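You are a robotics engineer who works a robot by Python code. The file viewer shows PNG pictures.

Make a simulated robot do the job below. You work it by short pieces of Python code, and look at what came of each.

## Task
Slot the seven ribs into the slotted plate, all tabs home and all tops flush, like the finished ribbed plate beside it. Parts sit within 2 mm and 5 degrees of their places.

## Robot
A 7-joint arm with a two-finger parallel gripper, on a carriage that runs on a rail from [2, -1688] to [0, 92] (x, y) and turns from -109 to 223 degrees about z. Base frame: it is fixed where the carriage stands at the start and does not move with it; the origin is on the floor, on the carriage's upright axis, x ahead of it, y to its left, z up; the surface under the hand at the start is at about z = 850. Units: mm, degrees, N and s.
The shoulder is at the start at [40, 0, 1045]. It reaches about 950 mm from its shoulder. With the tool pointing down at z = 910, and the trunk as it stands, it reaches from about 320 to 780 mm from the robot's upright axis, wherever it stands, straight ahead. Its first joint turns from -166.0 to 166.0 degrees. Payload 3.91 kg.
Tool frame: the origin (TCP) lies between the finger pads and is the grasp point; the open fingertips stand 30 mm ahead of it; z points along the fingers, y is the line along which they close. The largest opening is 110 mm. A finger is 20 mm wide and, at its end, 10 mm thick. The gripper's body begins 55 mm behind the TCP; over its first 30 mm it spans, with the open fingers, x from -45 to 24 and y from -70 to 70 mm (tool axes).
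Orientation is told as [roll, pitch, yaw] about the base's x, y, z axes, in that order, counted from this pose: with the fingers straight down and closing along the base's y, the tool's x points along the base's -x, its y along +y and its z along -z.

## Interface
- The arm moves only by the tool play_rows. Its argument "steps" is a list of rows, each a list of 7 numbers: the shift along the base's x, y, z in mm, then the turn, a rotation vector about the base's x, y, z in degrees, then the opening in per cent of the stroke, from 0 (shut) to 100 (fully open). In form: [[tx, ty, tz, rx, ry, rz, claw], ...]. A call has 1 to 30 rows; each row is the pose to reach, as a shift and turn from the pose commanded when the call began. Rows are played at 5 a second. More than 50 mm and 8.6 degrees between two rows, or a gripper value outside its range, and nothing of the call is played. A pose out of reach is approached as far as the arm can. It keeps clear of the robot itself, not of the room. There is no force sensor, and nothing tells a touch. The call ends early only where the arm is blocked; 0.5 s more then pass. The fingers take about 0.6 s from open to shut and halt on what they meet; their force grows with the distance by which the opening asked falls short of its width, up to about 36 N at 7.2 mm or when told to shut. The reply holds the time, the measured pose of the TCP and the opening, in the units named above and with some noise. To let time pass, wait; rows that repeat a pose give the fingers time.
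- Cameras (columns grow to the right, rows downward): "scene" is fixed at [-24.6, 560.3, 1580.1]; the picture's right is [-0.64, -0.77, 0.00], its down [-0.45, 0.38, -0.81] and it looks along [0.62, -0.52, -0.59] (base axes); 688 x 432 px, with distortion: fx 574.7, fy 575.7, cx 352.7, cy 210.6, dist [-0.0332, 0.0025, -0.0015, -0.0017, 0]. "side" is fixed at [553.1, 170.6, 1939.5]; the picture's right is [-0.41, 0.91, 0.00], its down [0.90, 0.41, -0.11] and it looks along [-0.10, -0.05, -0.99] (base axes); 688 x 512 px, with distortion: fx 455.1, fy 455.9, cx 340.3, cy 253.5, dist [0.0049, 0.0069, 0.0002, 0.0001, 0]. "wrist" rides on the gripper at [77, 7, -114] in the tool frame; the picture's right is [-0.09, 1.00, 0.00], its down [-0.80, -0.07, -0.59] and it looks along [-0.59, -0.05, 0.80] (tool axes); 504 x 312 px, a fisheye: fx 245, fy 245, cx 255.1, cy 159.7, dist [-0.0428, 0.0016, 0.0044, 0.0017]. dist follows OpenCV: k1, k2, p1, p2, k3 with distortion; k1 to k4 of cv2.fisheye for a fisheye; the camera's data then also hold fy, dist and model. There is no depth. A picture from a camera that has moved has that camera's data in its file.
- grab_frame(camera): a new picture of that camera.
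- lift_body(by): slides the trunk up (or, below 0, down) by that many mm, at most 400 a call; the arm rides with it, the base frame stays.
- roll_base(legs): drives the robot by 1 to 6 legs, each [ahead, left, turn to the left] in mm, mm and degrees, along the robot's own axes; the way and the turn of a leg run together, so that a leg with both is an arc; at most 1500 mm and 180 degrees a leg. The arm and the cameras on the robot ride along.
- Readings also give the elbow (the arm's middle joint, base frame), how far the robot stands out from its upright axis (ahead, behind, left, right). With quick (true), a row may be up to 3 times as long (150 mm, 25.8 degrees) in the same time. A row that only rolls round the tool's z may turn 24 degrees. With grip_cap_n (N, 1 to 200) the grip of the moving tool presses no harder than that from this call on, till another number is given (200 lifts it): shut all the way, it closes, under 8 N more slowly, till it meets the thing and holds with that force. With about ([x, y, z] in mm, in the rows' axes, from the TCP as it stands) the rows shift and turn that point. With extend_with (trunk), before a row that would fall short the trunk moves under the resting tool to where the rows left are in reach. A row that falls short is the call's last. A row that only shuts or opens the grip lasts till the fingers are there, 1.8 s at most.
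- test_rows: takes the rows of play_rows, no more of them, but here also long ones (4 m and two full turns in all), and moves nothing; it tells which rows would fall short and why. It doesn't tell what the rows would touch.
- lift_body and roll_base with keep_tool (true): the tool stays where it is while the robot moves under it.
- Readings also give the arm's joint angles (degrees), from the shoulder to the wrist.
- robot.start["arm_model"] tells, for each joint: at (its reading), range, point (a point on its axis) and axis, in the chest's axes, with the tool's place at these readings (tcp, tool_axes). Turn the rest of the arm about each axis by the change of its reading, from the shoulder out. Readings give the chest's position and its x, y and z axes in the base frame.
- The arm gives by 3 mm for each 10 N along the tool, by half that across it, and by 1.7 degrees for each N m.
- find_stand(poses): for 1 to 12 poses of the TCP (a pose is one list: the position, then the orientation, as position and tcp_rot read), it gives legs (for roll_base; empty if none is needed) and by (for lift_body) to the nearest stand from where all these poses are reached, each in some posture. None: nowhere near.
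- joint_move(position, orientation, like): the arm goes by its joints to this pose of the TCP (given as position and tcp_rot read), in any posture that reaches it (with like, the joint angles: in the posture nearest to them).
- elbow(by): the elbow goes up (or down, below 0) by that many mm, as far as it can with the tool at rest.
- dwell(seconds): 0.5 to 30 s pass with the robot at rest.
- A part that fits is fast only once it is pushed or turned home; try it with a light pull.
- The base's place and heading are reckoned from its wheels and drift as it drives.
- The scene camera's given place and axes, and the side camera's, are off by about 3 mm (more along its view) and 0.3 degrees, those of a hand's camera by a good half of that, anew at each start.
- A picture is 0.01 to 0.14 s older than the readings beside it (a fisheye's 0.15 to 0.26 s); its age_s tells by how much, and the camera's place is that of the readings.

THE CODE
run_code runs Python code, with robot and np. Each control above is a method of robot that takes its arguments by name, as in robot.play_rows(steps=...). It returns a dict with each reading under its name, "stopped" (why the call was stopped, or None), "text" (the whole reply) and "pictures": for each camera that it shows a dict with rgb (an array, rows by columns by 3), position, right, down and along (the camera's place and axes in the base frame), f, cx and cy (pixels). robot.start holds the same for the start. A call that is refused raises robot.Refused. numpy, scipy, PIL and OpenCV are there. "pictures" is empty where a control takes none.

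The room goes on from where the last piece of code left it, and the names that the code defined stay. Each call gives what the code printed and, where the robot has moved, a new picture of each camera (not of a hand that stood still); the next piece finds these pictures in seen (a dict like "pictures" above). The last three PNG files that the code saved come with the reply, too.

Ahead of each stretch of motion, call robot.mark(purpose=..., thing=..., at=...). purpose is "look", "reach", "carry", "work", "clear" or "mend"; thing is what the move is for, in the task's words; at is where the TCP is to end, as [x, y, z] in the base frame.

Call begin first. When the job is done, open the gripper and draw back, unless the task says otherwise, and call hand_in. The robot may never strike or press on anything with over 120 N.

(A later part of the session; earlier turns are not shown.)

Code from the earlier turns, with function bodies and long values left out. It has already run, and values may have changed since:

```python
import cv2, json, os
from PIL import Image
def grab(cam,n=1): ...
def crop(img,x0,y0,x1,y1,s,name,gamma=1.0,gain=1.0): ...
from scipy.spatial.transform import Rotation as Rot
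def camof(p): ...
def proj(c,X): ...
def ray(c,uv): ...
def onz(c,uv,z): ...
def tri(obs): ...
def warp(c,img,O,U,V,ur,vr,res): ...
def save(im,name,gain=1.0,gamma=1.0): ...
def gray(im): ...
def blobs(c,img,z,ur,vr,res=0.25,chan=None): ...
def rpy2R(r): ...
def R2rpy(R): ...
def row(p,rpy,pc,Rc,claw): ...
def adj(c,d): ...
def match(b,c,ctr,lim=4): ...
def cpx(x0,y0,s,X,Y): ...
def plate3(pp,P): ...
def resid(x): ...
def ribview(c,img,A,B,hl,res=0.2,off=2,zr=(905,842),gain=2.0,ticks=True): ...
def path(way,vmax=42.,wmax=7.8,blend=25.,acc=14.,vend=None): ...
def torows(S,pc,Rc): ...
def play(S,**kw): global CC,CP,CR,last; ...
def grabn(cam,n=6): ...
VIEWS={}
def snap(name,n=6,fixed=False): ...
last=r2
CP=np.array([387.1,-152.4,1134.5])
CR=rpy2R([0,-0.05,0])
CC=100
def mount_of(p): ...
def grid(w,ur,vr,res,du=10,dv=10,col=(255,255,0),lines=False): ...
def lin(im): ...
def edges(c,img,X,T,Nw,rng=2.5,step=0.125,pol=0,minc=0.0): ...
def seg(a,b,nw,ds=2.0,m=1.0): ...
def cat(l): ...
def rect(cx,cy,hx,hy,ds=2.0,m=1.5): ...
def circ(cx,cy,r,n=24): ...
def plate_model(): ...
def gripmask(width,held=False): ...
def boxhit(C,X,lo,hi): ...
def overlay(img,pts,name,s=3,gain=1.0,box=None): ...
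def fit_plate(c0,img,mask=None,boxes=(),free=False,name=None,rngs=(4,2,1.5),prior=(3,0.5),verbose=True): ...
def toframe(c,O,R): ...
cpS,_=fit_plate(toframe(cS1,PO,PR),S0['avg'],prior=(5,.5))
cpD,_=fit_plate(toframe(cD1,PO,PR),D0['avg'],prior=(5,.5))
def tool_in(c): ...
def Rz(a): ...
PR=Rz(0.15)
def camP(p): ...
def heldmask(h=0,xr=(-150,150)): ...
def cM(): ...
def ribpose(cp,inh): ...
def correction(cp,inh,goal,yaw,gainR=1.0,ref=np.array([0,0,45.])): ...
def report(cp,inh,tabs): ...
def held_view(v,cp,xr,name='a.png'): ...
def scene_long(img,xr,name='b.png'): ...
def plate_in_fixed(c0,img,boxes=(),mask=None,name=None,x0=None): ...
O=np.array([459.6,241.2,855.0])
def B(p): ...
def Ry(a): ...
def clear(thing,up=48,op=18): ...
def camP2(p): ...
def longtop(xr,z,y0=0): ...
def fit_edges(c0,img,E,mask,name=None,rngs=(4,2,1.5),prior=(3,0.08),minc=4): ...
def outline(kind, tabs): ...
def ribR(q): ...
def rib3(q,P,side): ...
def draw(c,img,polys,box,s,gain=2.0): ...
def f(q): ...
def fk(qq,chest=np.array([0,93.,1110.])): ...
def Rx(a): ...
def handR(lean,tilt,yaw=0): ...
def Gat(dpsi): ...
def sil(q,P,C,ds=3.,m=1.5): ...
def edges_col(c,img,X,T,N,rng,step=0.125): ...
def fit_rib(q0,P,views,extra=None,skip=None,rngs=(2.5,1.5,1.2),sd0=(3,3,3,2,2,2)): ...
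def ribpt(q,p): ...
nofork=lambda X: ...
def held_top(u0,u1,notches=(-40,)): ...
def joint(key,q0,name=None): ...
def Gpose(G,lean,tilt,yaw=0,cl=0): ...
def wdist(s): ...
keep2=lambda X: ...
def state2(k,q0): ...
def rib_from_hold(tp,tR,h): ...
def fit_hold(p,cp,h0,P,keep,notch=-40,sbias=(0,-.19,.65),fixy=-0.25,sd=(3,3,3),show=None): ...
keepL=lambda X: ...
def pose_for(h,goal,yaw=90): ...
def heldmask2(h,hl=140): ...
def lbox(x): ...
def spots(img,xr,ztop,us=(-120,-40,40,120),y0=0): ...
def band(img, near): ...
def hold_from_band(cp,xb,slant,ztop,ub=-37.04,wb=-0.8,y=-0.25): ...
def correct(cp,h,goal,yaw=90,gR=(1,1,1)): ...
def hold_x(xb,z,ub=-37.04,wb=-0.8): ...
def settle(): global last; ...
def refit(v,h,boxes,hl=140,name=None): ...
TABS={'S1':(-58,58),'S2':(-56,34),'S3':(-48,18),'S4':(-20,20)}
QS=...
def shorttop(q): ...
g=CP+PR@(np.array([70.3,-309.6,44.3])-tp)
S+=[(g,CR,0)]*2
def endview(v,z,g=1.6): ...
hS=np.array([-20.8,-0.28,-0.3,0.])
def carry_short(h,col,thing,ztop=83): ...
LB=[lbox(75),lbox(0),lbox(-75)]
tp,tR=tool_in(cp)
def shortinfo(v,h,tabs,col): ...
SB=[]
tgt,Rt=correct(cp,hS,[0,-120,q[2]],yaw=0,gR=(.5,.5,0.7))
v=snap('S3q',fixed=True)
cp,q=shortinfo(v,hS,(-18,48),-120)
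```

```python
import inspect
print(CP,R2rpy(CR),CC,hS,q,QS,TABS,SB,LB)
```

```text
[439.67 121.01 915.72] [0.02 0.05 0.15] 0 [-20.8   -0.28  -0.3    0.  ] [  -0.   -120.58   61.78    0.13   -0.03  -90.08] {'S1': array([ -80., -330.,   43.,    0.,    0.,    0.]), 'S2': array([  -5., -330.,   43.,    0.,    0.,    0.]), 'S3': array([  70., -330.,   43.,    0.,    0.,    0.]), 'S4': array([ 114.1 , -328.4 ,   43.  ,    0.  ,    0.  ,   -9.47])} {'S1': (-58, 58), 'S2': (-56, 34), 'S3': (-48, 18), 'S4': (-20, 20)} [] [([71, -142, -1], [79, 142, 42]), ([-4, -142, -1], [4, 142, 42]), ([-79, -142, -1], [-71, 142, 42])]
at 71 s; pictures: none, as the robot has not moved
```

```python
tgt,Rt=correct(cp,np.array(hS),[0,-120,56],yaw=0,gR=(0,0,0))
print(tgt-CP)
robot.mark(purpose='work',thing='first short rib',at=[float(a) for a in tgt-[0,0,16]])
a=tgt.copy(); a[2]=CP[2]-0.5
b=tgt.copy(); b[2]=CP[2]-3
play([(a,CR,0),(b,CR,0),(tgt,CR,0),(tgt,CR,0),(tgt,CR,0)])
v=snap('S3r'); cp,q=shortinfo(v,np.array(hS),TABS['S3'],-120)
Image.fromarray(np.clip(endview(v,1.3),0,255).astype(np.uint8)).save('e.png') if isinstance(endview(v,1.3),np.ndarray) else endview(v,1.3).save('e.png')
```

```text
[-0.1   0.6  -5.78]
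5 rows; cmd [439.57 121.61 909.94] [0.02 0.05 0.15] | read [438.9, 123.0, 913.7] [-0.1, -0.1, 0.0] w 3.7 stopped None t 72.2
plate fit n 216 rms 0.15 d [ 0. -0. -0.  0.  0.  0.] bias [ 0.12 -0.1  -0.14] sd [0.17 0.1  0.11 0.03 0.05 0.02]
rib [   0.58 -119.69   58.45    0.26   -0.07  -90.17] 
 notch mouths [ -74.24 -119.51   18.12] [  75.76 -119.96   18.79] tabs [ -47.22 -119.6    13.24] [  18.78 -119.8    13.53] 
 actual-cmd [0.13 0.18 3.11]
at 72 s; pictures: scene, wrist, side, e.png
```

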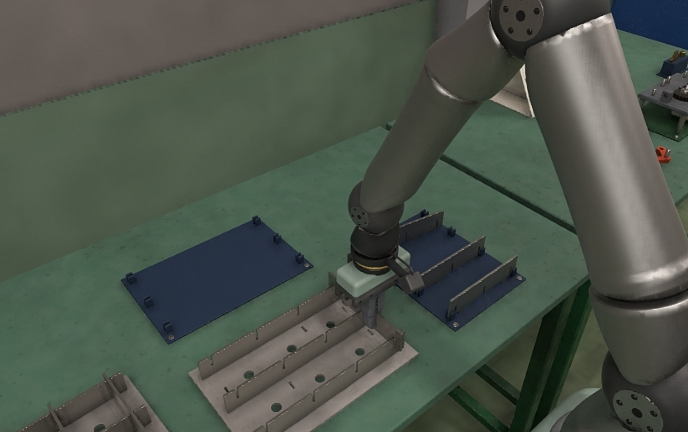

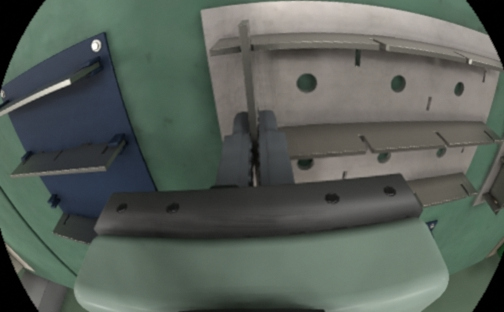

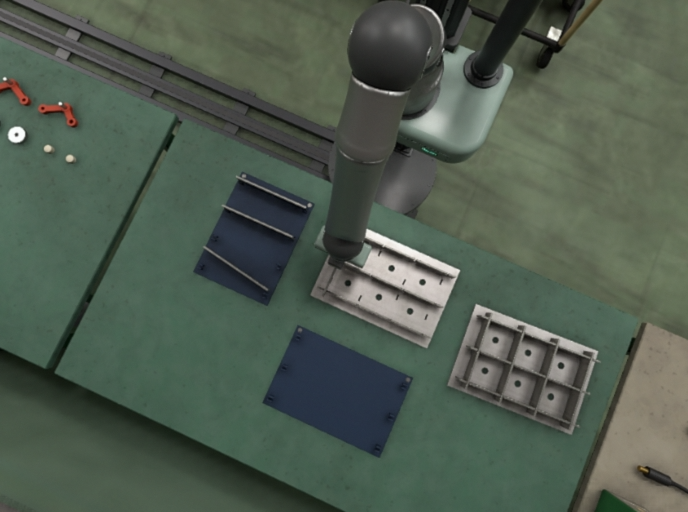

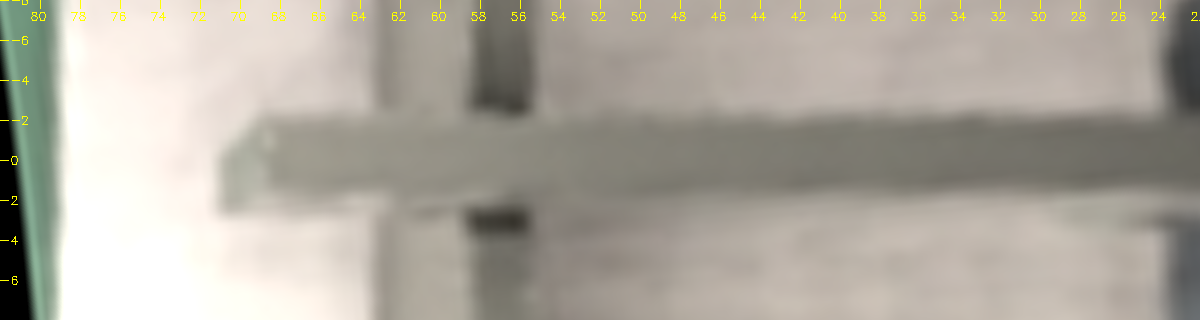

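```python
print(list(VIEWS.keys()))
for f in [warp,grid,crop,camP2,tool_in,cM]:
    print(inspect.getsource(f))
v=VIEWS['S3r']
im=grid(warp(cp,v['avg'],[-2,0,0],[0,1,0],[0,0,1],(-70,-10),(46,-4),0.06)*1.8,(-70,-10),(46,-4),0.06,5,2)
im.save('a.png')
crop(v['S'],(320,270,430,370),9).save('b.png') if False else None
```

```text
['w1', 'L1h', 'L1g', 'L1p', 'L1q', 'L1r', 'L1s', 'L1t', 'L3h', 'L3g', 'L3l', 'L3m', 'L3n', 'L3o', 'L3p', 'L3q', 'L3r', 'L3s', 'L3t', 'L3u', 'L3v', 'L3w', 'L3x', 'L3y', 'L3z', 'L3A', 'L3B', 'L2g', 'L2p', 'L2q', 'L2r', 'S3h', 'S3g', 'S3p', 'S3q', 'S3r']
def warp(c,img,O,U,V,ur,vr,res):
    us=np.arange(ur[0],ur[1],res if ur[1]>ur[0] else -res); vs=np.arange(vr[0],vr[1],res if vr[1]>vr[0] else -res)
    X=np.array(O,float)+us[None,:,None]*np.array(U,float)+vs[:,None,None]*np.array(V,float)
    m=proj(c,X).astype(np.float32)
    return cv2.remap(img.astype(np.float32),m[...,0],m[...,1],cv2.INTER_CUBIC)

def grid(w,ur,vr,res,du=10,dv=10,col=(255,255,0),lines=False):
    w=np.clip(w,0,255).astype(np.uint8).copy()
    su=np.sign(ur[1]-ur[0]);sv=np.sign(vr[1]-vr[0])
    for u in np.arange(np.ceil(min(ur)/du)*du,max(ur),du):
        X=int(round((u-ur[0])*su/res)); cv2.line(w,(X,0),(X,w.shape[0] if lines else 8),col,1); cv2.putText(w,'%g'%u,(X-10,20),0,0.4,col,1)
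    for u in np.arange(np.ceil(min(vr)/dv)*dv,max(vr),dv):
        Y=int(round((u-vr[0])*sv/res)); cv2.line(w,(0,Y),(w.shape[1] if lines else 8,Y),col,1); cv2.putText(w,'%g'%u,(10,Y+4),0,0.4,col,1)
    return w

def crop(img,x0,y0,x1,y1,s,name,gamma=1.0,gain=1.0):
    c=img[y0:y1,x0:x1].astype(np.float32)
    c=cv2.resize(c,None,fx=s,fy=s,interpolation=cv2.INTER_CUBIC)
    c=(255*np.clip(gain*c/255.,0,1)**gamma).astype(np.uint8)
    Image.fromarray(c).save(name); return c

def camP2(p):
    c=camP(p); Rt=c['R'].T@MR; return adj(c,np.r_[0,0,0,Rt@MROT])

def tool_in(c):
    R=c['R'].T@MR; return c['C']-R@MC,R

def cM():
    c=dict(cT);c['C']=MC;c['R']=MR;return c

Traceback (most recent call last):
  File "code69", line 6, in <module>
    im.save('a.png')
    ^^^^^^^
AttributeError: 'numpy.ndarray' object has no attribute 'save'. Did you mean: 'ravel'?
at 72 s; pictures: none, as the robot has not moved
```

```python
sv=lambda a,n: Image.fromarray(np.clip(a,0,255).astype(np.uint8)).save(n)
v=VIEWS['S3r']
sv(grid(warp(cp,v['avg'],[-2,0,0],[0,1,0],[0,0,1],(-70,-10),(46,-4),0.07)*1.8,(-70,-10),(46,-4),0.07,5,2),'a.png')
crop(v['avg'],190,0,330,190,6,'b.png',gain=1.6)
crop(seen['scene']['rgb'],320,270,430,370,9,'c.png',gain=1.7);
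```

```text
at 72 s; pictures: a.png, b.png, c.png
```

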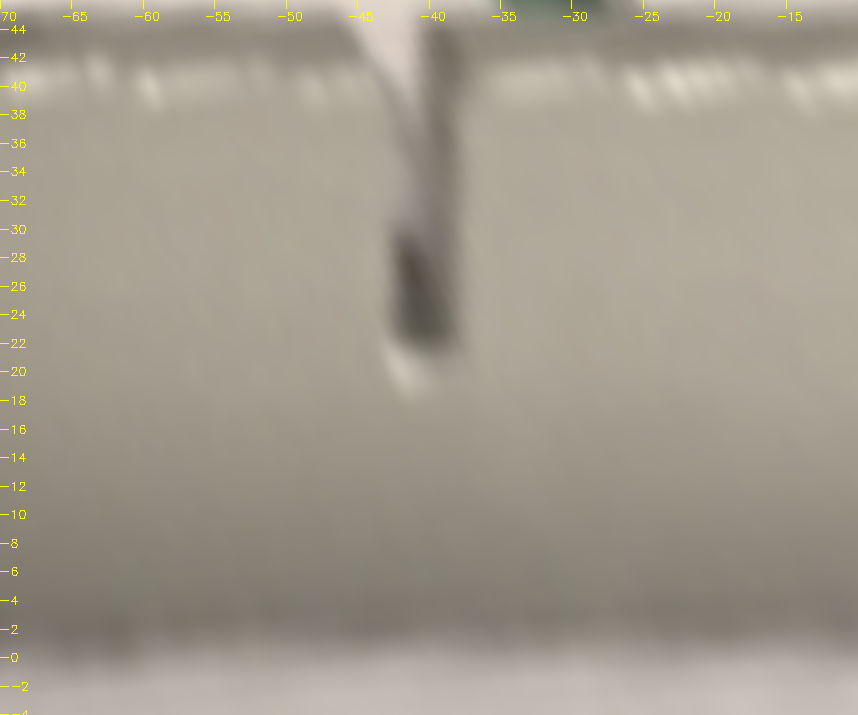

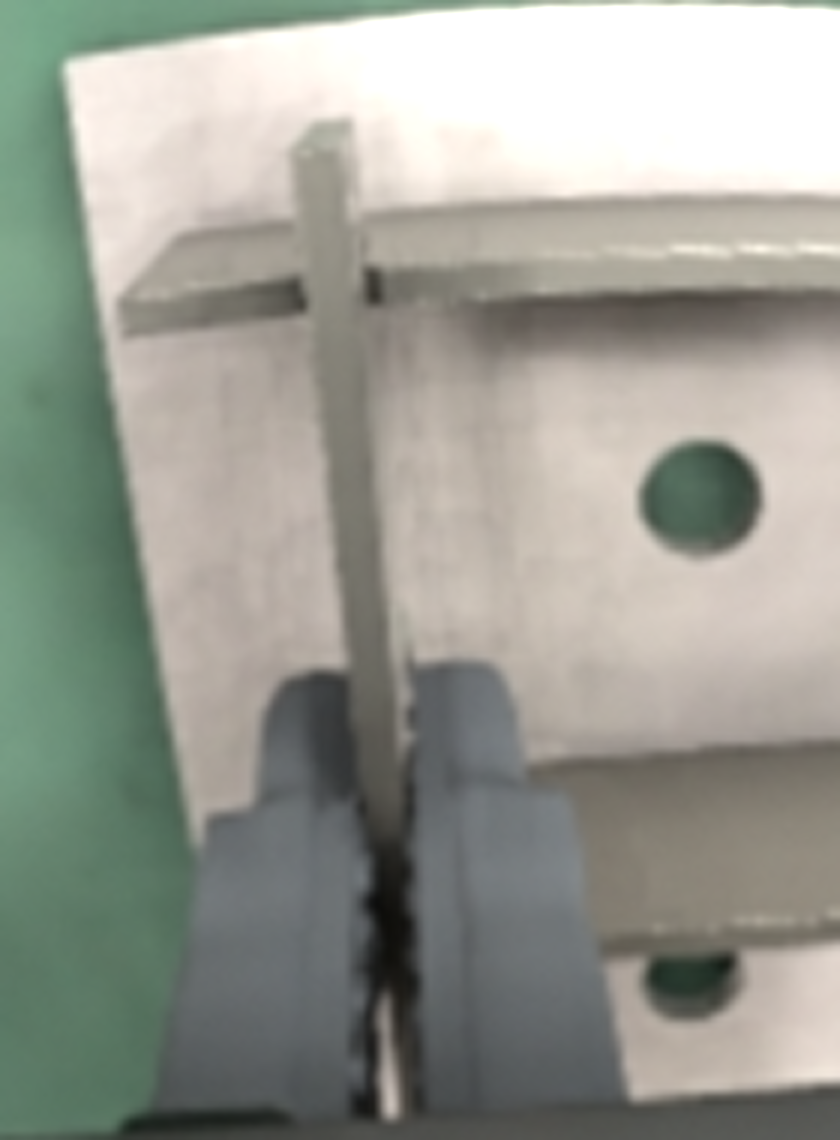

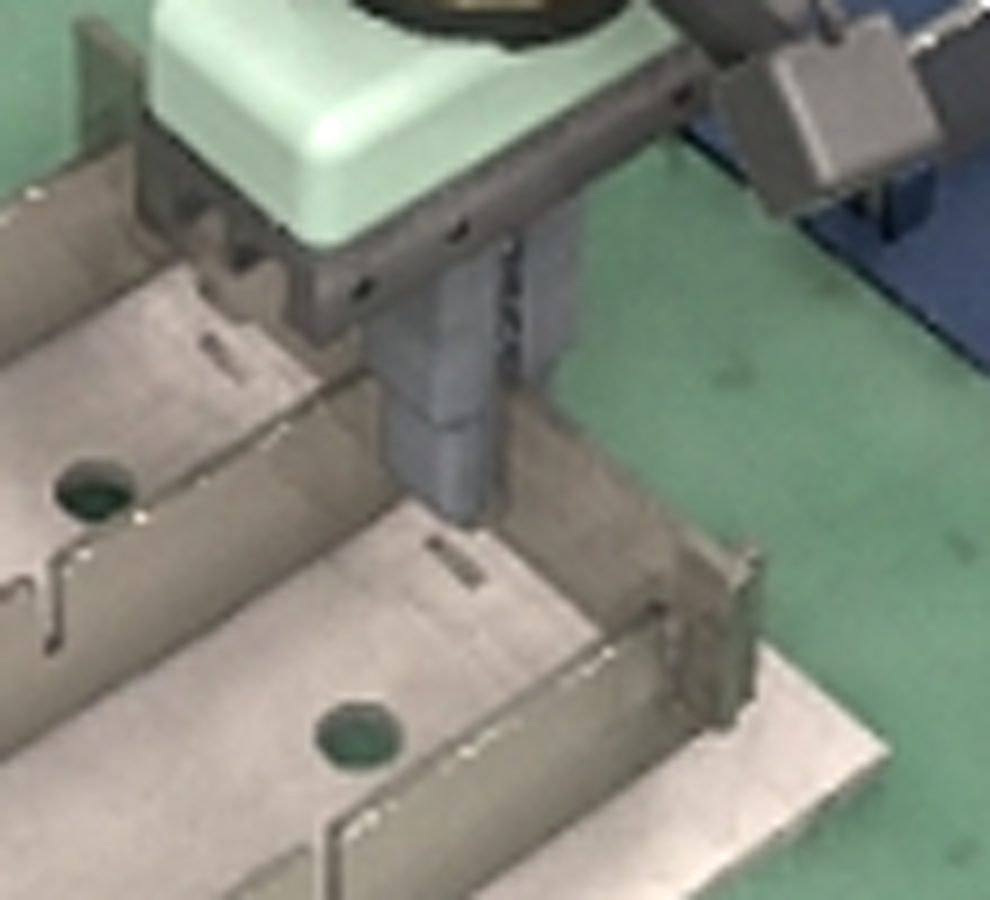

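```python
cq,qq=shortinfo(VIEWS['S3q'],np.array(hS),TABS['S3'],-120)
outs=[]
for nm,c in(('S3q',cq),('S3r',cp)):
    im=VIEWS[nm]['avg']
    outs.append(grid(warp(c,im,[0,0,40],[0,1,0],[1,0,0],(-145,-85),(-86,-68),0.05)*1.6,(-145,-85),(-86,-68),0.05,2,1))
sv(np.vstack(outs),'a.png')
import matplotlib
matplotlib.use('Agg')
import matplotlib.pyplot as plt
fig,ax=plt.subplots(2,2,figsize=(14,9))
for nm,c in(('S3q',cq),('S3r',cp)):
    im=VIEWS[nm]['avg']
    for k,(x0,yr) in enumerate([(-75,(-112,-95)),(-75,(-137,-128)),(0,(-95,-60)),(75,(-70,-45))]):
        w=warp(c,im,[0,0,40],[0,1,0],[1,0,0],yr,(x0-10,x0+8),0.05).mean(2).mean(1)
        ax.flat[k].plot(np.arange(x0-10,x0+8,0.05)[:len(w)],w,label=nm); ax.flat[k].grid(True)
ax.flat[0].legend(); plt.tight_layout(); plt.savefig('b.png',dpi=80)
```

```text
plate fit n 228 rms 0.13 d [ 0.01  0.    0.   -0.    0.    0.  ] bias [ 0.11 -0.1  -0.11] sd [0.17 0.1  0.12 0.03 0.05 0.02]
rib [  -0.   -120.58   61.78    0.13   -0.03  -90.08] 
 notch mouths [ -74.91 -120.5    21.6 ] [  75.09 -120.7    21.95] tabs [ -47.9  -120.54   16.66] [  18.1  -120.62   16.82] 
 actual-cmd [-0.45 -0.74  6.48]
Traceback (most recent call last):
  File "code71", line 7, in <module>
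    import matplotlib
ModuleNotFoundError: No module named 'matplotlib'
at 72 s; pictures: a.png
```

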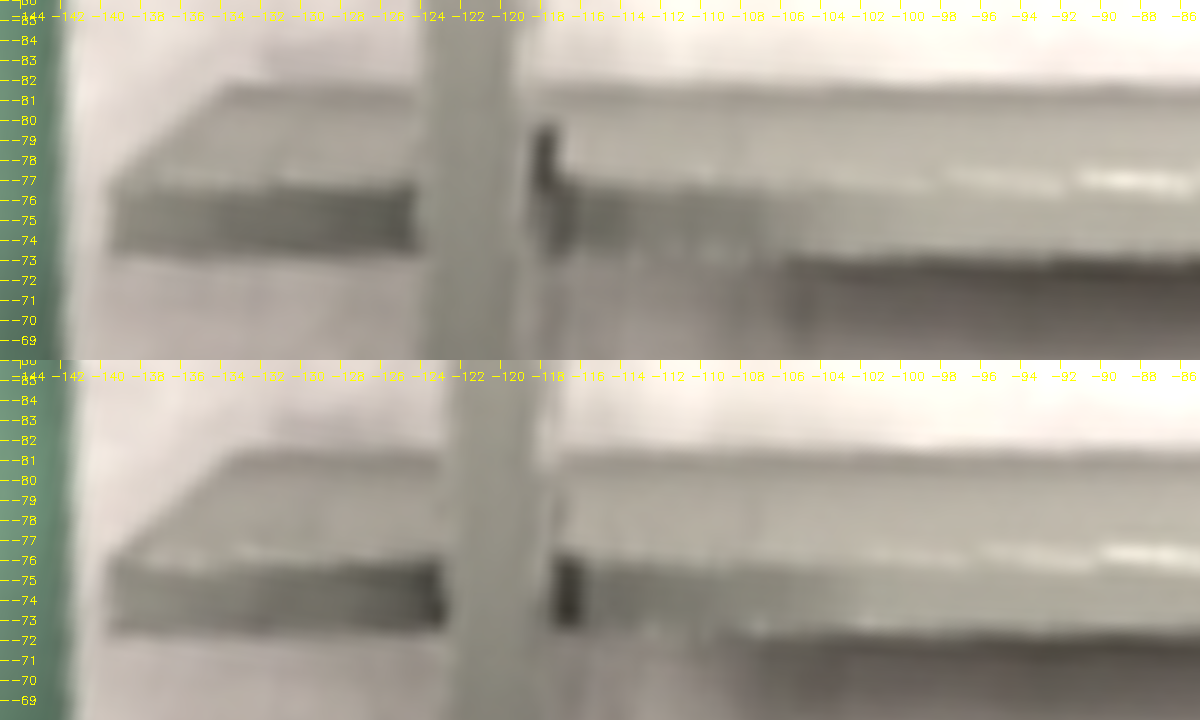

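```python
def plot(curves,name,W=1200,H=400,xr=None,yr=None,dx=1):
    im=np.full((H,W,3),255,np.uint8)
    xs=np.concatenate([c[0] for c in curves]); ys=np.concatenate([c[1] for c in curves])
    xr=xr or (xs.min(),xs.max()); yr=yr or (ys.min(),ys.max())
    fx=lambda x:((np.asarray(x)-xr[0])/(xr[1]-xr[0])*(W-1)); fy=lambda y:(H-20-(np.asarray(y)-yr[0])/(yr[1]-yr[0])*(H-30))
    for u in np.arange(np.ceil(xr[0]/dx)*dx,xr[1],dx):
        X=int(fx(u)); cv2.line(im,(X,0),(X,H-15),(210,210,210),1); cv2.putText(im,'%g'%u,(X-10,H-3),0,0.4,(0,0,0),1)
    for c,col in zip(curves,[(255,0,0),(0,0,255),(0,150,0),(0,0,0),(200,120,0)]):
        cv2.polylines(im,[np.c_[fx(c[0]),fy(c[1])].astype(np.int32)],False,col,1,cv2.LINE_AA)
    if name: Image.fromarray(im).save(name)
    return im
def profs(items,specs,name):
    ims=[]
    for (x0,yr) in specs:
        cs=[]
        for nm,c in items:
            w=warp(c,VIEWS[nm]['avg'],[0,0,40],[0,1,0],[1,0,0],yr,(x0-10,x0+8),0.05).mean(2).mean(1)
            cs.append((np.arange(x0-10,x0+8,0.05)[:len(w)],w))
        ims.append(plot(cs,None,H=260))
    sv(np.vstack(ims),name)
profs((('S3q',cq),('S3r',cp)),[(-75,(-112,-95)),(-75,(-30,30)),(0,(-95,-60)),(0,(50,100))],'b.png')
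outs=[]
for nm,c in(('S3q',cq),('S3r',cp)):
    outs.append(grid(warp(c,VIEWS[nm]['avg'],[0,0,0],[0,1,0],[1,0,0],(-160,160),(-110,110),0.33)*1.3,(-160,160),(-110,110),0.33,20,20))
sv(np.vstack(outs),'a.png')
```

```text
at 72 s; pictures: b.png, a.png
```

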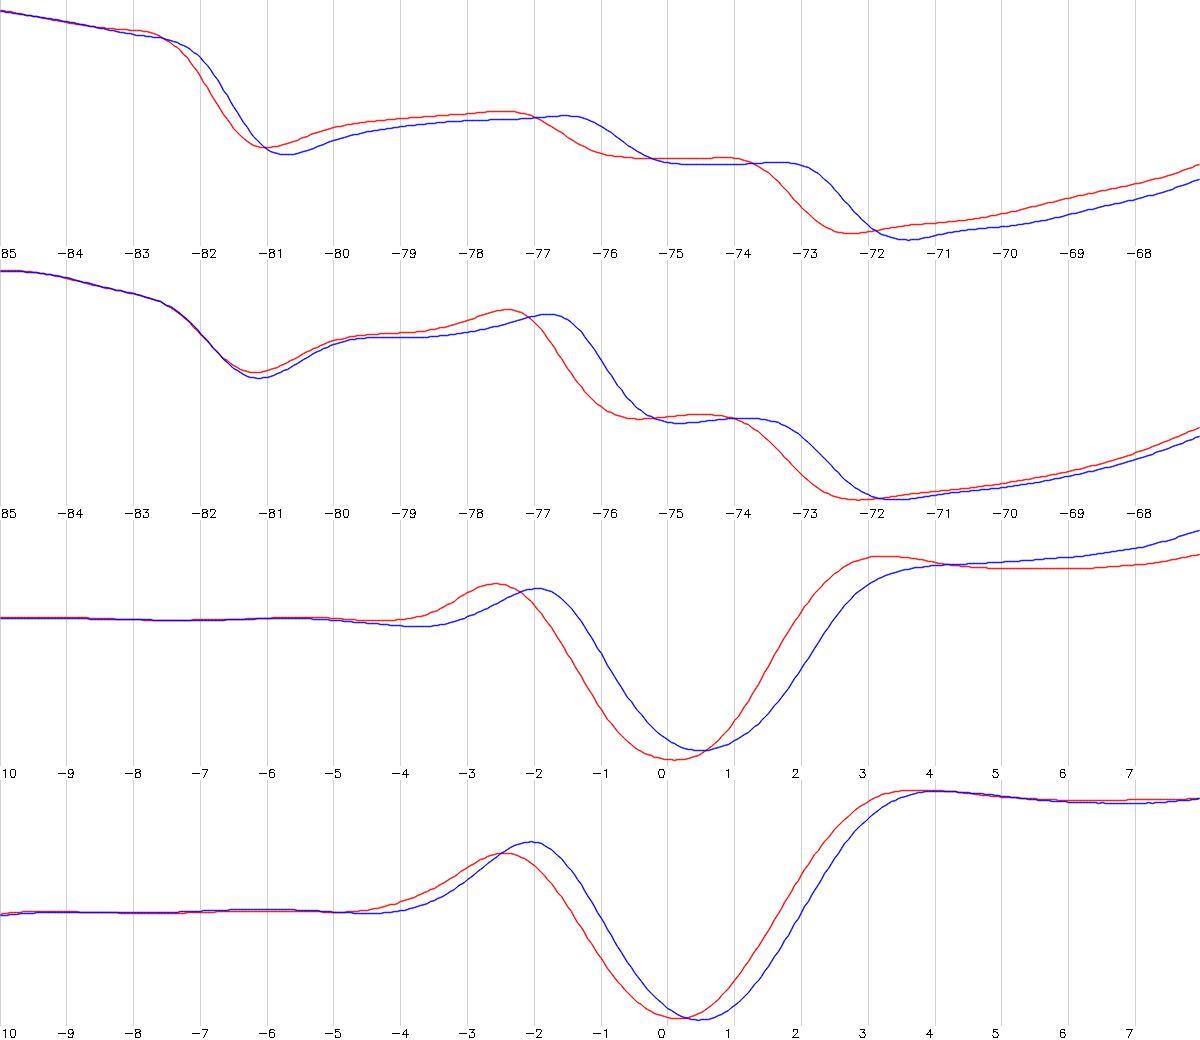

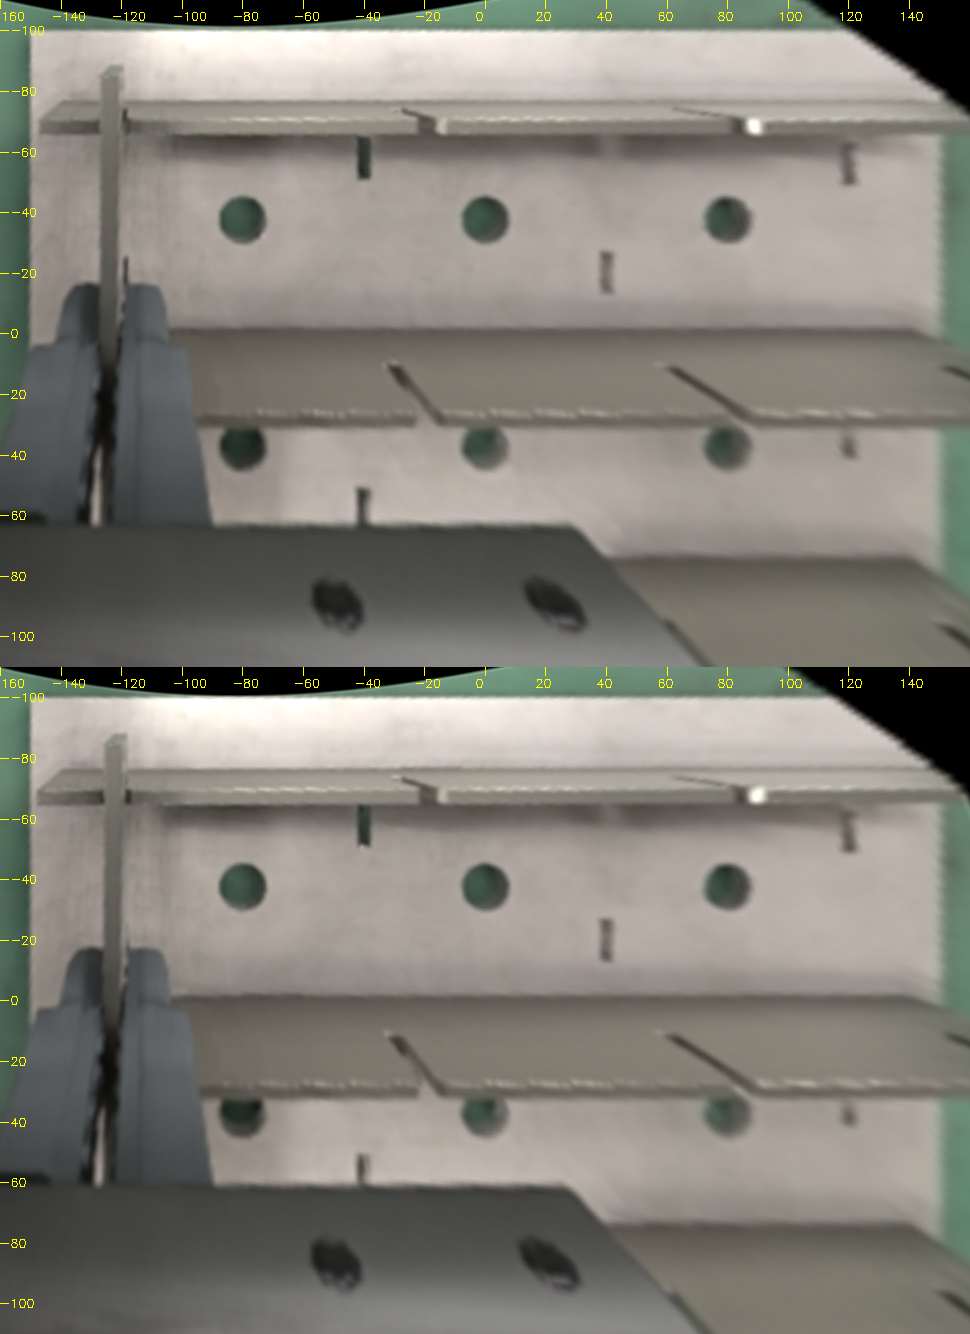

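```python
import io,contextlib
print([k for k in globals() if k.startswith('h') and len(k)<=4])
for nm,bx in (('L1p',[]),('L1q',[]),('L1r',[]),('L1s',[]),('L1t',[]),('L2p',[LB[0],LB[1]]),('L2q',[LB[0],LB[1]]),('L2r',[LB[0],LB[1]]),('S3p',LB),('S3q',LB),('S3r',LB)):
    v=VIEWS[nm]
    try:
        with contextlib.redirect_stdout(io.StringIO()):
            c=refit(v,np.array(hS if nm[0]=='S' else [0,0,0,0.]),bx,hl=90 if nm[0]=='S' else 160)
        tp,tR=tool_in(c)
        print(nm,'tcp',tp,'act-cmd',tp-(v['CP']-O)@PR,'rot',np.degrees(Rot.from_matrix(tR@(PR.T@v['CR']).T).as_rotvec()))
    except Exception as e: print(nm,e)
sv(np.vstack([endview(VIEWS[n],1.3) for n in('S3g','S3p','S3q','S3r')]),'a.png')
```

```text
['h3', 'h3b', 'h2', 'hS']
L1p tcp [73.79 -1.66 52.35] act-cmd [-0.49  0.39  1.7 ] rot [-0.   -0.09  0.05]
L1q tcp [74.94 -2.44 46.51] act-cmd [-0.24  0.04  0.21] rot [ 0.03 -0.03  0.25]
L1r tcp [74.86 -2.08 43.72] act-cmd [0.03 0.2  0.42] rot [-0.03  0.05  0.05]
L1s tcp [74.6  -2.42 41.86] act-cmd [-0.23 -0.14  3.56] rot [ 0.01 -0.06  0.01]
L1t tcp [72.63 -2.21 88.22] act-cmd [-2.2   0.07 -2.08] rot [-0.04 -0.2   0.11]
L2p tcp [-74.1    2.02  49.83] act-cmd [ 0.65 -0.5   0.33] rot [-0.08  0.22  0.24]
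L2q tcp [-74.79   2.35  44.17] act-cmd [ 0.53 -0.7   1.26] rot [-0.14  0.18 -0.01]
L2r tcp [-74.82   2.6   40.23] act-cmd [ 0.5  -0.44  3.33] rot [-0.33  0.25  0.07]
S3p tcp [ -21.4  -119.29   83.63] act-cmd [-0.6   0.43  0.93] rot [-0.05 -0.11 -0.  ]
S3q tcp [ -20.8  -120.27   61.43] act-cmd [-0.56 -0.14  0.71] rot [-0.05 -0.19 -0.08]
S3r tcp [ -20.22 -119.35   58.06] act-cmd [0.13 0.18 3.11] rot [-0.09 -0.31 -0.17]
at 72 s; pictures: a.png
```

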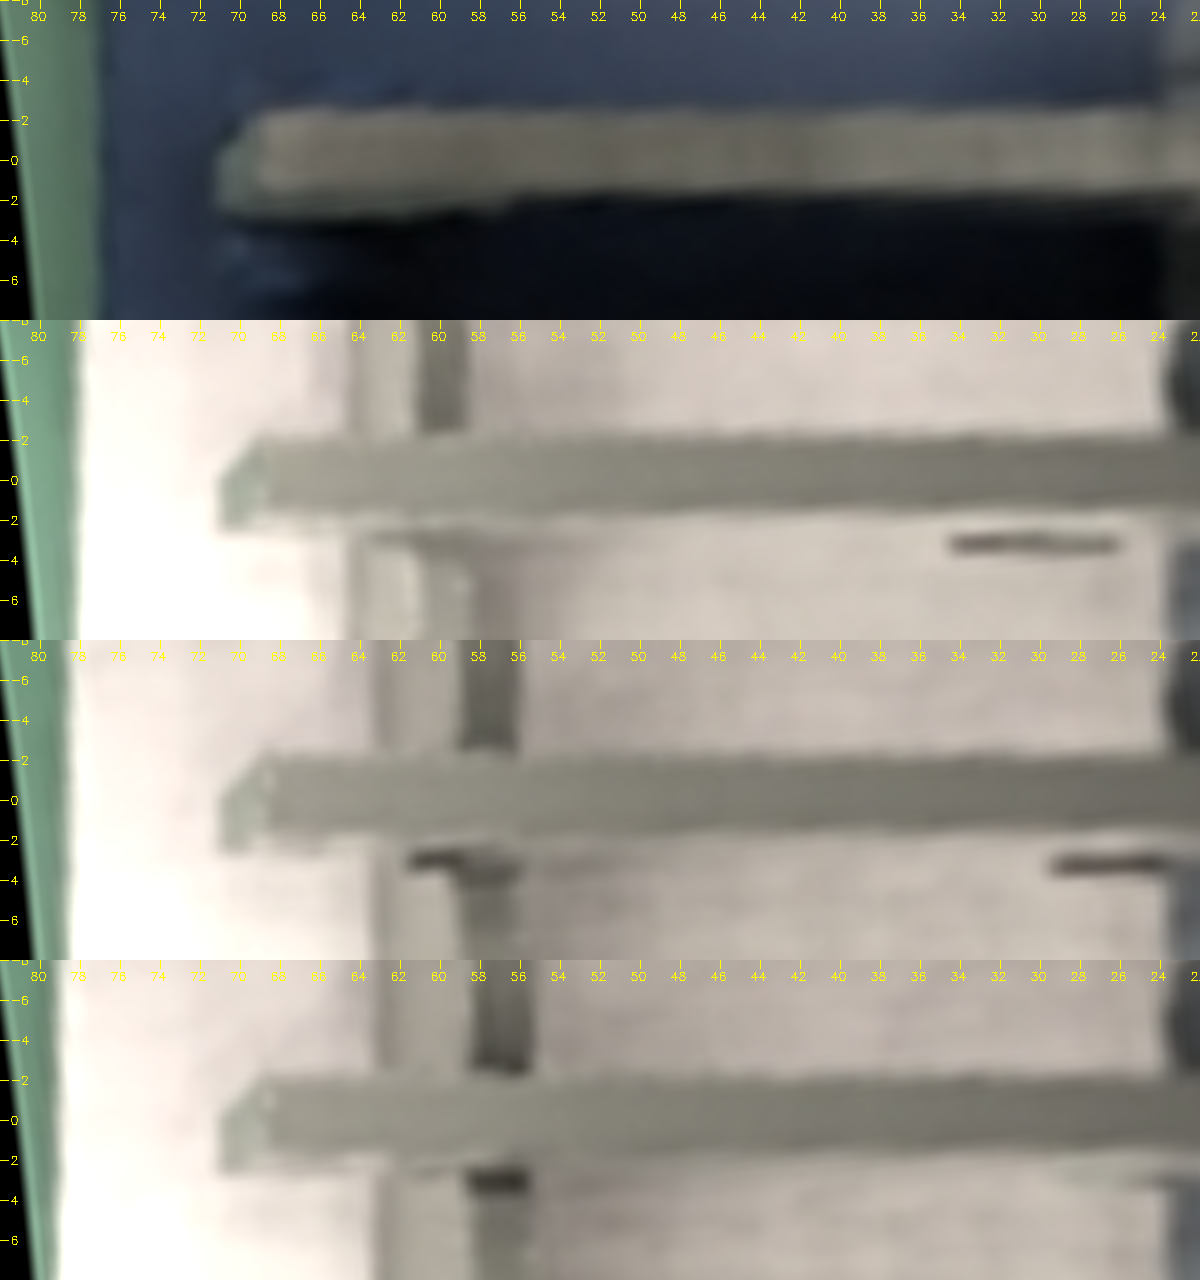

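```python
print([n for n in VIEWS if 'S' in VIEWS[n]])
v=snap('S3r2',n=10,fixed=True)
outs=[]
for nm,c in(('S3q',cq),('S3r',cp)):
    outs.append(grid(warp(c,VIEWS[nm]['avg'],[73,0,0],[0,1,0],[0,0,1],(0,150),(55,-10),0.13)*2,(0,150),(55,-10),0.13,10,5))
sv(np.vstack(outs),'a.png')
ims=[]
for yr in((50,110),(125,135)):
    cs=[]
    for nm,c in(('S3q',cq),('S3r',cp)):
        w=warp(c,VIEWS[nm]['avg'],[0,0,40],[0,1,0],[1,0,0],yr,(60,88),0.05).mean(2).mean(1); cs.append((np.arange(60,88,0.05)[:len(w)],w))
    ims.append(plot(cs,None,H=300))
sv(np.vstack(ims),'b.png')
```

```text
['w1', 'L1h', 'L1g', 'L1p', 'L1q', 'L1r', 'L1s', 'L1t', 'L3h', 'L3g', 'L3l', 'L3m', 'L3n', 'L3o', 'L3p', 'L3q', 'L3r', 'L3s', 'L3t', 'L3u', 'L3v', 'L3w', 'L3x', 'L3y', 'L3z', 'L3A', 'L3B', 'L2g', 'L2p', 'L2q', 'L2r', 'S3h', 'S3g', 'S3p', 'S3q']
at 72 s; pictures: a.png, b.png
```

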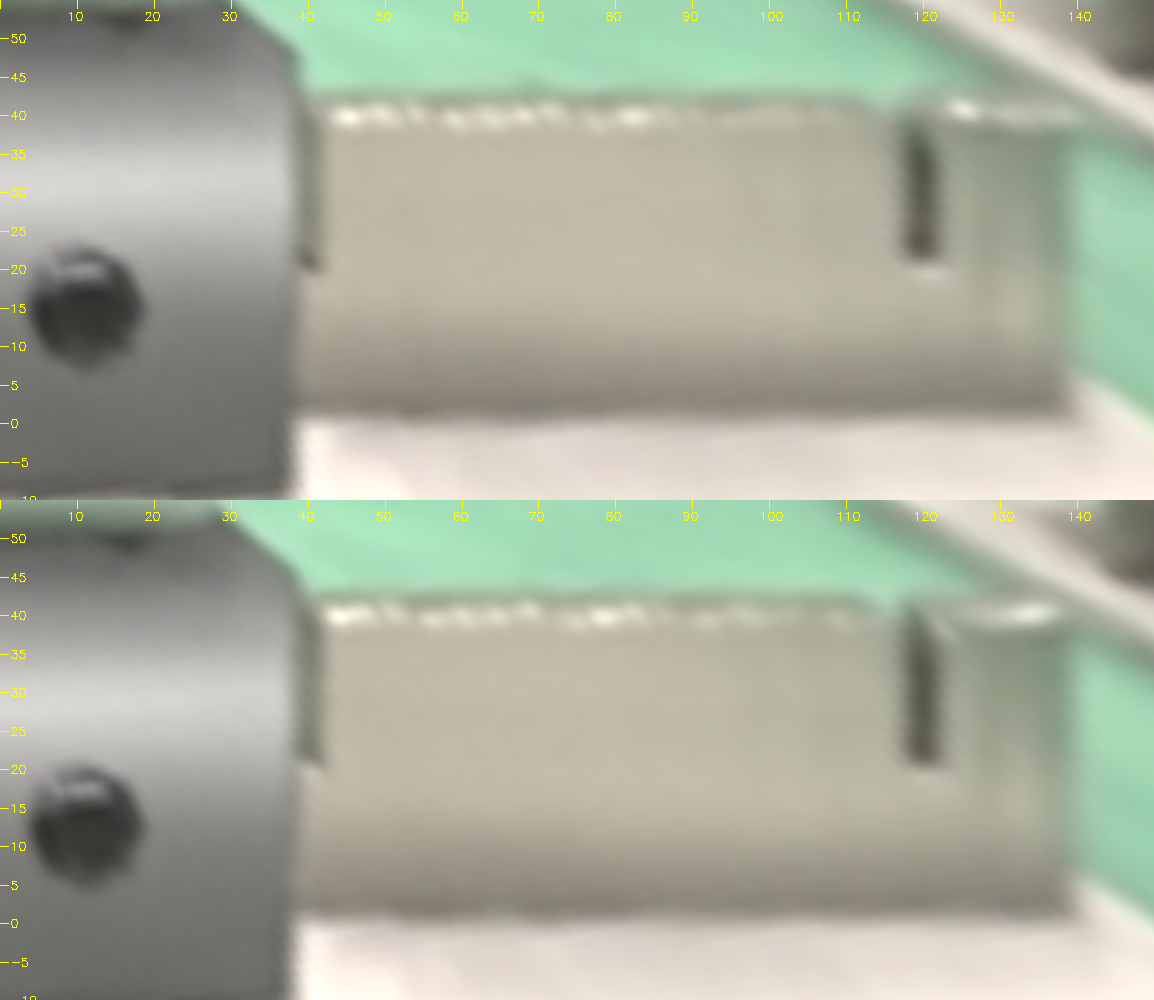

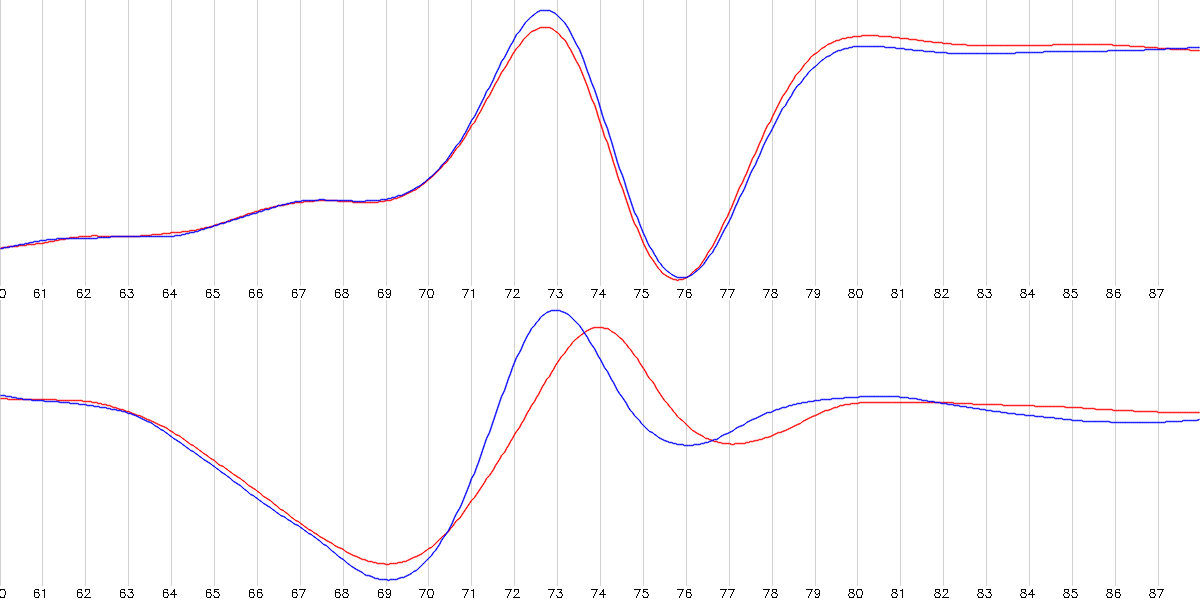

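```python
t1=CP+PR@np.array([-0.4,-0.65,0]); t2=t1+[0,0,-2]
R1=Rz(0.08)@CR
play([(t1,R1,0),(t1,R1,0),(t2,R1,0),(t2,R1,0),(t2,R1,0)])
v=snap('S3s'); cp,q=shortinfo(v,np.array(hS),TABS['S3'],-120)
sv(endview(v,1.3),'e.png')
```

```text
5 rows; cmd [439.17 120.96 907.94] [0.02 0.05 0.23] | read [439.7, 122.4, 907.3] [-0.1, 0.2, -0.1] w 3.7 stopped None t 73.3
plate fit n 201 rms 0.14 d [ 0.01 -0.    0.    0.    0.    0.  ] bias [ 0.14 -0.09 -0.11] sd [0.19 0.1  0.11 0.03 0.06 0.02]
rib [   1.54 -119.71   53.05   -0.13    0.02  -90.07] 
 notch mouths [ -73.55 -119.61   13.22] [  76.45 -119.79   12.89] tabs [ -46.56 -119.64    8.16] [  19.44 -119.72    8.01] 
 actual-cmd [ 1.49  0.77 -0.14]
at 73 s; pictures: scene, wrist, side, e.png
```

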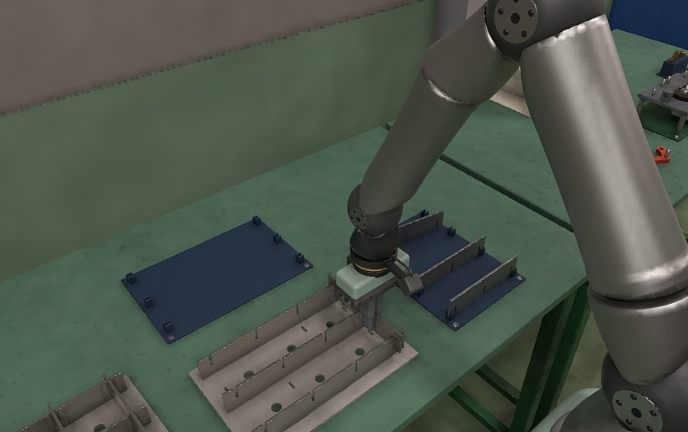

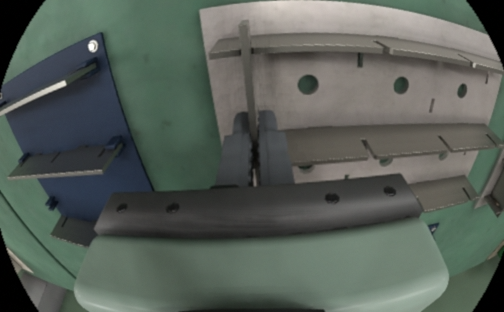

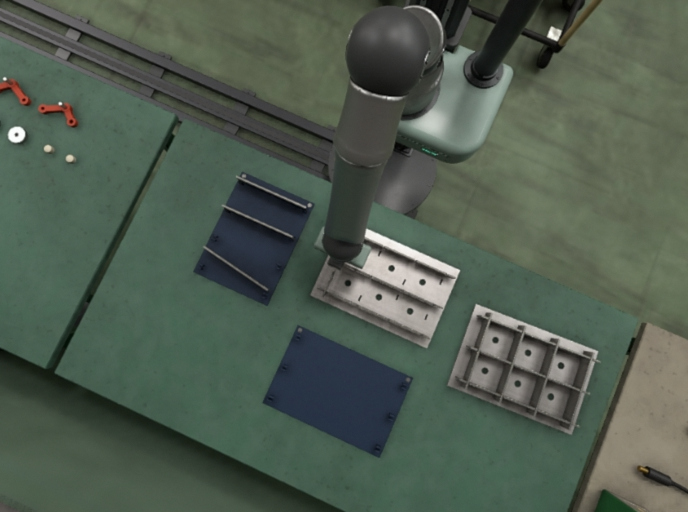

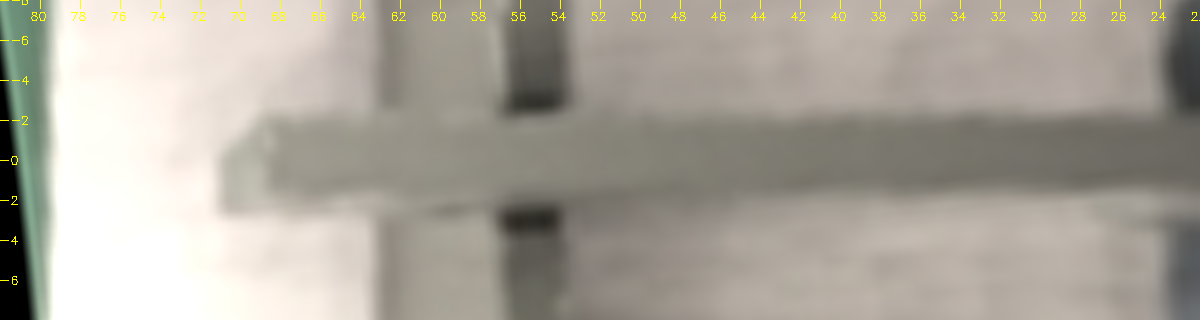

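```python
cr,_=shortinfo(VIEWS['S3r'],np.array(hS),TABS['S3'],-120)
v=snap('S3s2',n=10,fixed=True)
cp,q=shortinfo(v,np.array(hS),TABS['S3'],-120)
profs((('S3q',cq),('S3r',cr),('S3s2',cp)),[(-75,(-112,-95)),(-75,(-30,30)),(0,(-95,-60)),(75,(50,110))],'b.png')
for n in('S3q','S3s2'): plate_in_fixed(cpS,VIEWS[n]['S'],LB+[([-92,-150,-1],[92,-90,200])])
for n in('S3p','S3q','S3r','S3s'): print(n,VIEWS[n]['q'],VIEWS[n]['pos'],VIEWS[n]['CP'])
```

```text
plate fit n 216 rms 0.15 d [ 0. -0. -0.  0.  0.  0.] bias [ 0.12 -0.1  -0.14] sd [0.17 0.1  0.11 0.03 0.05 0.02]
rib [   0.58 -119.69   58.45    0.26   -0.07  -90.17] 
 notch mouths [ -74.24 -119.51   18.12] [  75.76 -119.96   18.79] tabs [ -47.22 -119.6    13.24] [  18.78 -119.8    13.53] 
 actual-cmd [0.53 0.83 5.11]
plate fit n 201 rms 0.14 d [ 0.01 -0.    0.    0.    0.    0.  ] bias [ 0.14 -0.08 -0.11] sd [0.19 0.1  0.11 0.03 0.06 0.02]
rib [   1.55 -119.72   53.02   -0.14    0.03  -90.07] 
 notch mouths [ -73.54 -119.61   13.21] [  76.46 -119.8    12.84] tabs [ -46.56 -119.64    8.14] [  19.44 -119.72    7.98] 
 actual-cmd [ 1.5   0.77 -0.17]
S3p [0.9, 24.7, 5.7, 126.5, -5.0, 29.1, 8.6] [438.6 123.3 937.4] [439.11 121.43 937.7 ]
S3q [0.5, 27.7, 5.1, 126.6, -5.6, 25.9, 9.0] [438.9 121.8 914.8] [439.67 121.01 915.72]
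S3r [0.1, 28.3, 4.9, 126.5, -5.7, 25.4, 9.4] [438.9 123.  913.7] [439.57 121.61 909.94]
S3s [0.2, 29.1, 4.9, 126.2, -5.7, 25.1, 9.3] [439.7 122.4 907.3] [439.17 120.96 907.94]
at 73 s; pictures: b.png
```

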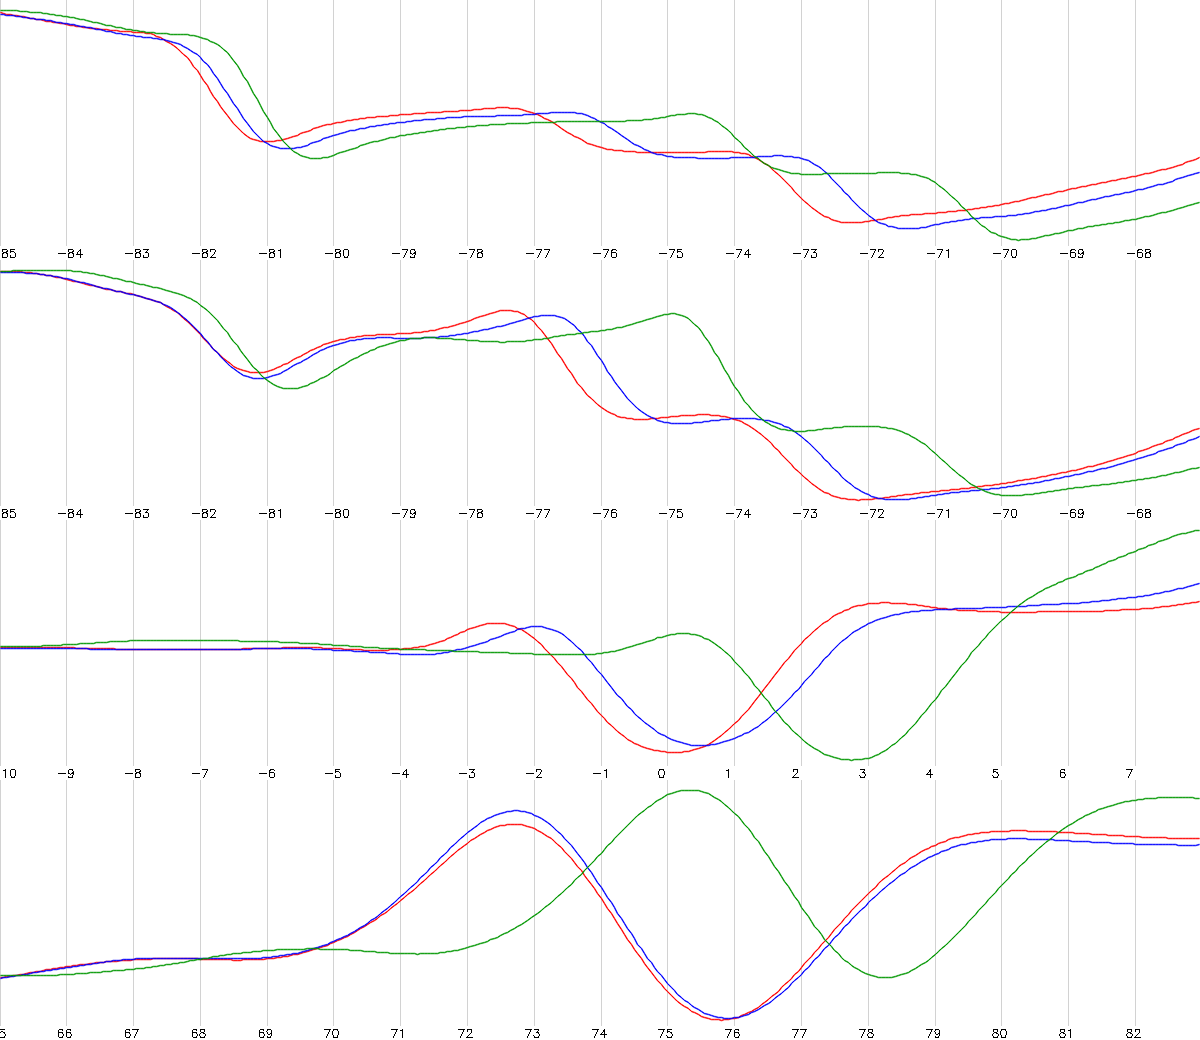

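```python
for n in('S3q','S3r2','S3s2'): print(n,plate_in_fixed(cpS,VIEWS[n]['S'],LB+[([-92,-150,-1],[92,-90,200])]),plate_in_fixed(cpD,VIEWS[n]['D'],LB+[([-132,-190,-1],[92,-50,200])]))
```

```text
S3q (array([-0.  ,  0.02, -0.01]), np.int64(218)) (array([-0.03, -0.  , -0.  ]), np.int64(312))
S3r2 (array([-0.  ,  0.02, -0.01]), np.int64(218)) (array([-0.03, -0.01,  0.  ]), np.int64(312))
S3s2 (array([ 0.03,  0.01, -0.01]), np.int64(218)) (array([-0.01, -0.02,  0.01]), np.int64(312))
at 73 s; pictures: none, as the robot has not moved
```

```python
t1=CP+PR@np.array([-1.2,-0.15,-1.5]); t2=t1+[0,0,-2.2]; t3=t1+[0,0,-4.3]
play([(t1,CR,0),(t2,CR,0),(t3,CR,0),(t3,CR,0),(t3,CR,0)])
v=snap('S3t'); cp,q=shortinfo(v,np.array(hS),TABS['S3'],-120)
profs((('S3q',cq),('S3t',cp)),[(-75,(-112,-95)),(0,(-95,-60)),(75,(50,110))],'b.png')
```

```text
5 rows; cmd [437.97 120.81 902.14] [0.02 0.05 0.23] | read [439.4, 122.4, 901.6] [-0.1, -0.1, 0.2] w 3.7 stopped None t 74.4
plate fit n 182 rms 0.14 d [ 0.02 -0.01  0.    0.    0.01  0.  ] bias [ 0.15 -0.14 -0.08] sd [0.25 0.11 0.11 0.04 0.08 0.02]
rib [  -0.4  -120.14   47.77    0.16    0.05  -90.06] 
 notch mouths [ -75.29 -120.03    7.56] [  74.71 -120.18    7.97] tabs [ -48.27 -120.06    2.64] [  17.73 -120.12    2.82] 
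 actual-cmd [0.75 0.49 0.27]
at 75 s; pictures: scene, wrist, side, b.png
```

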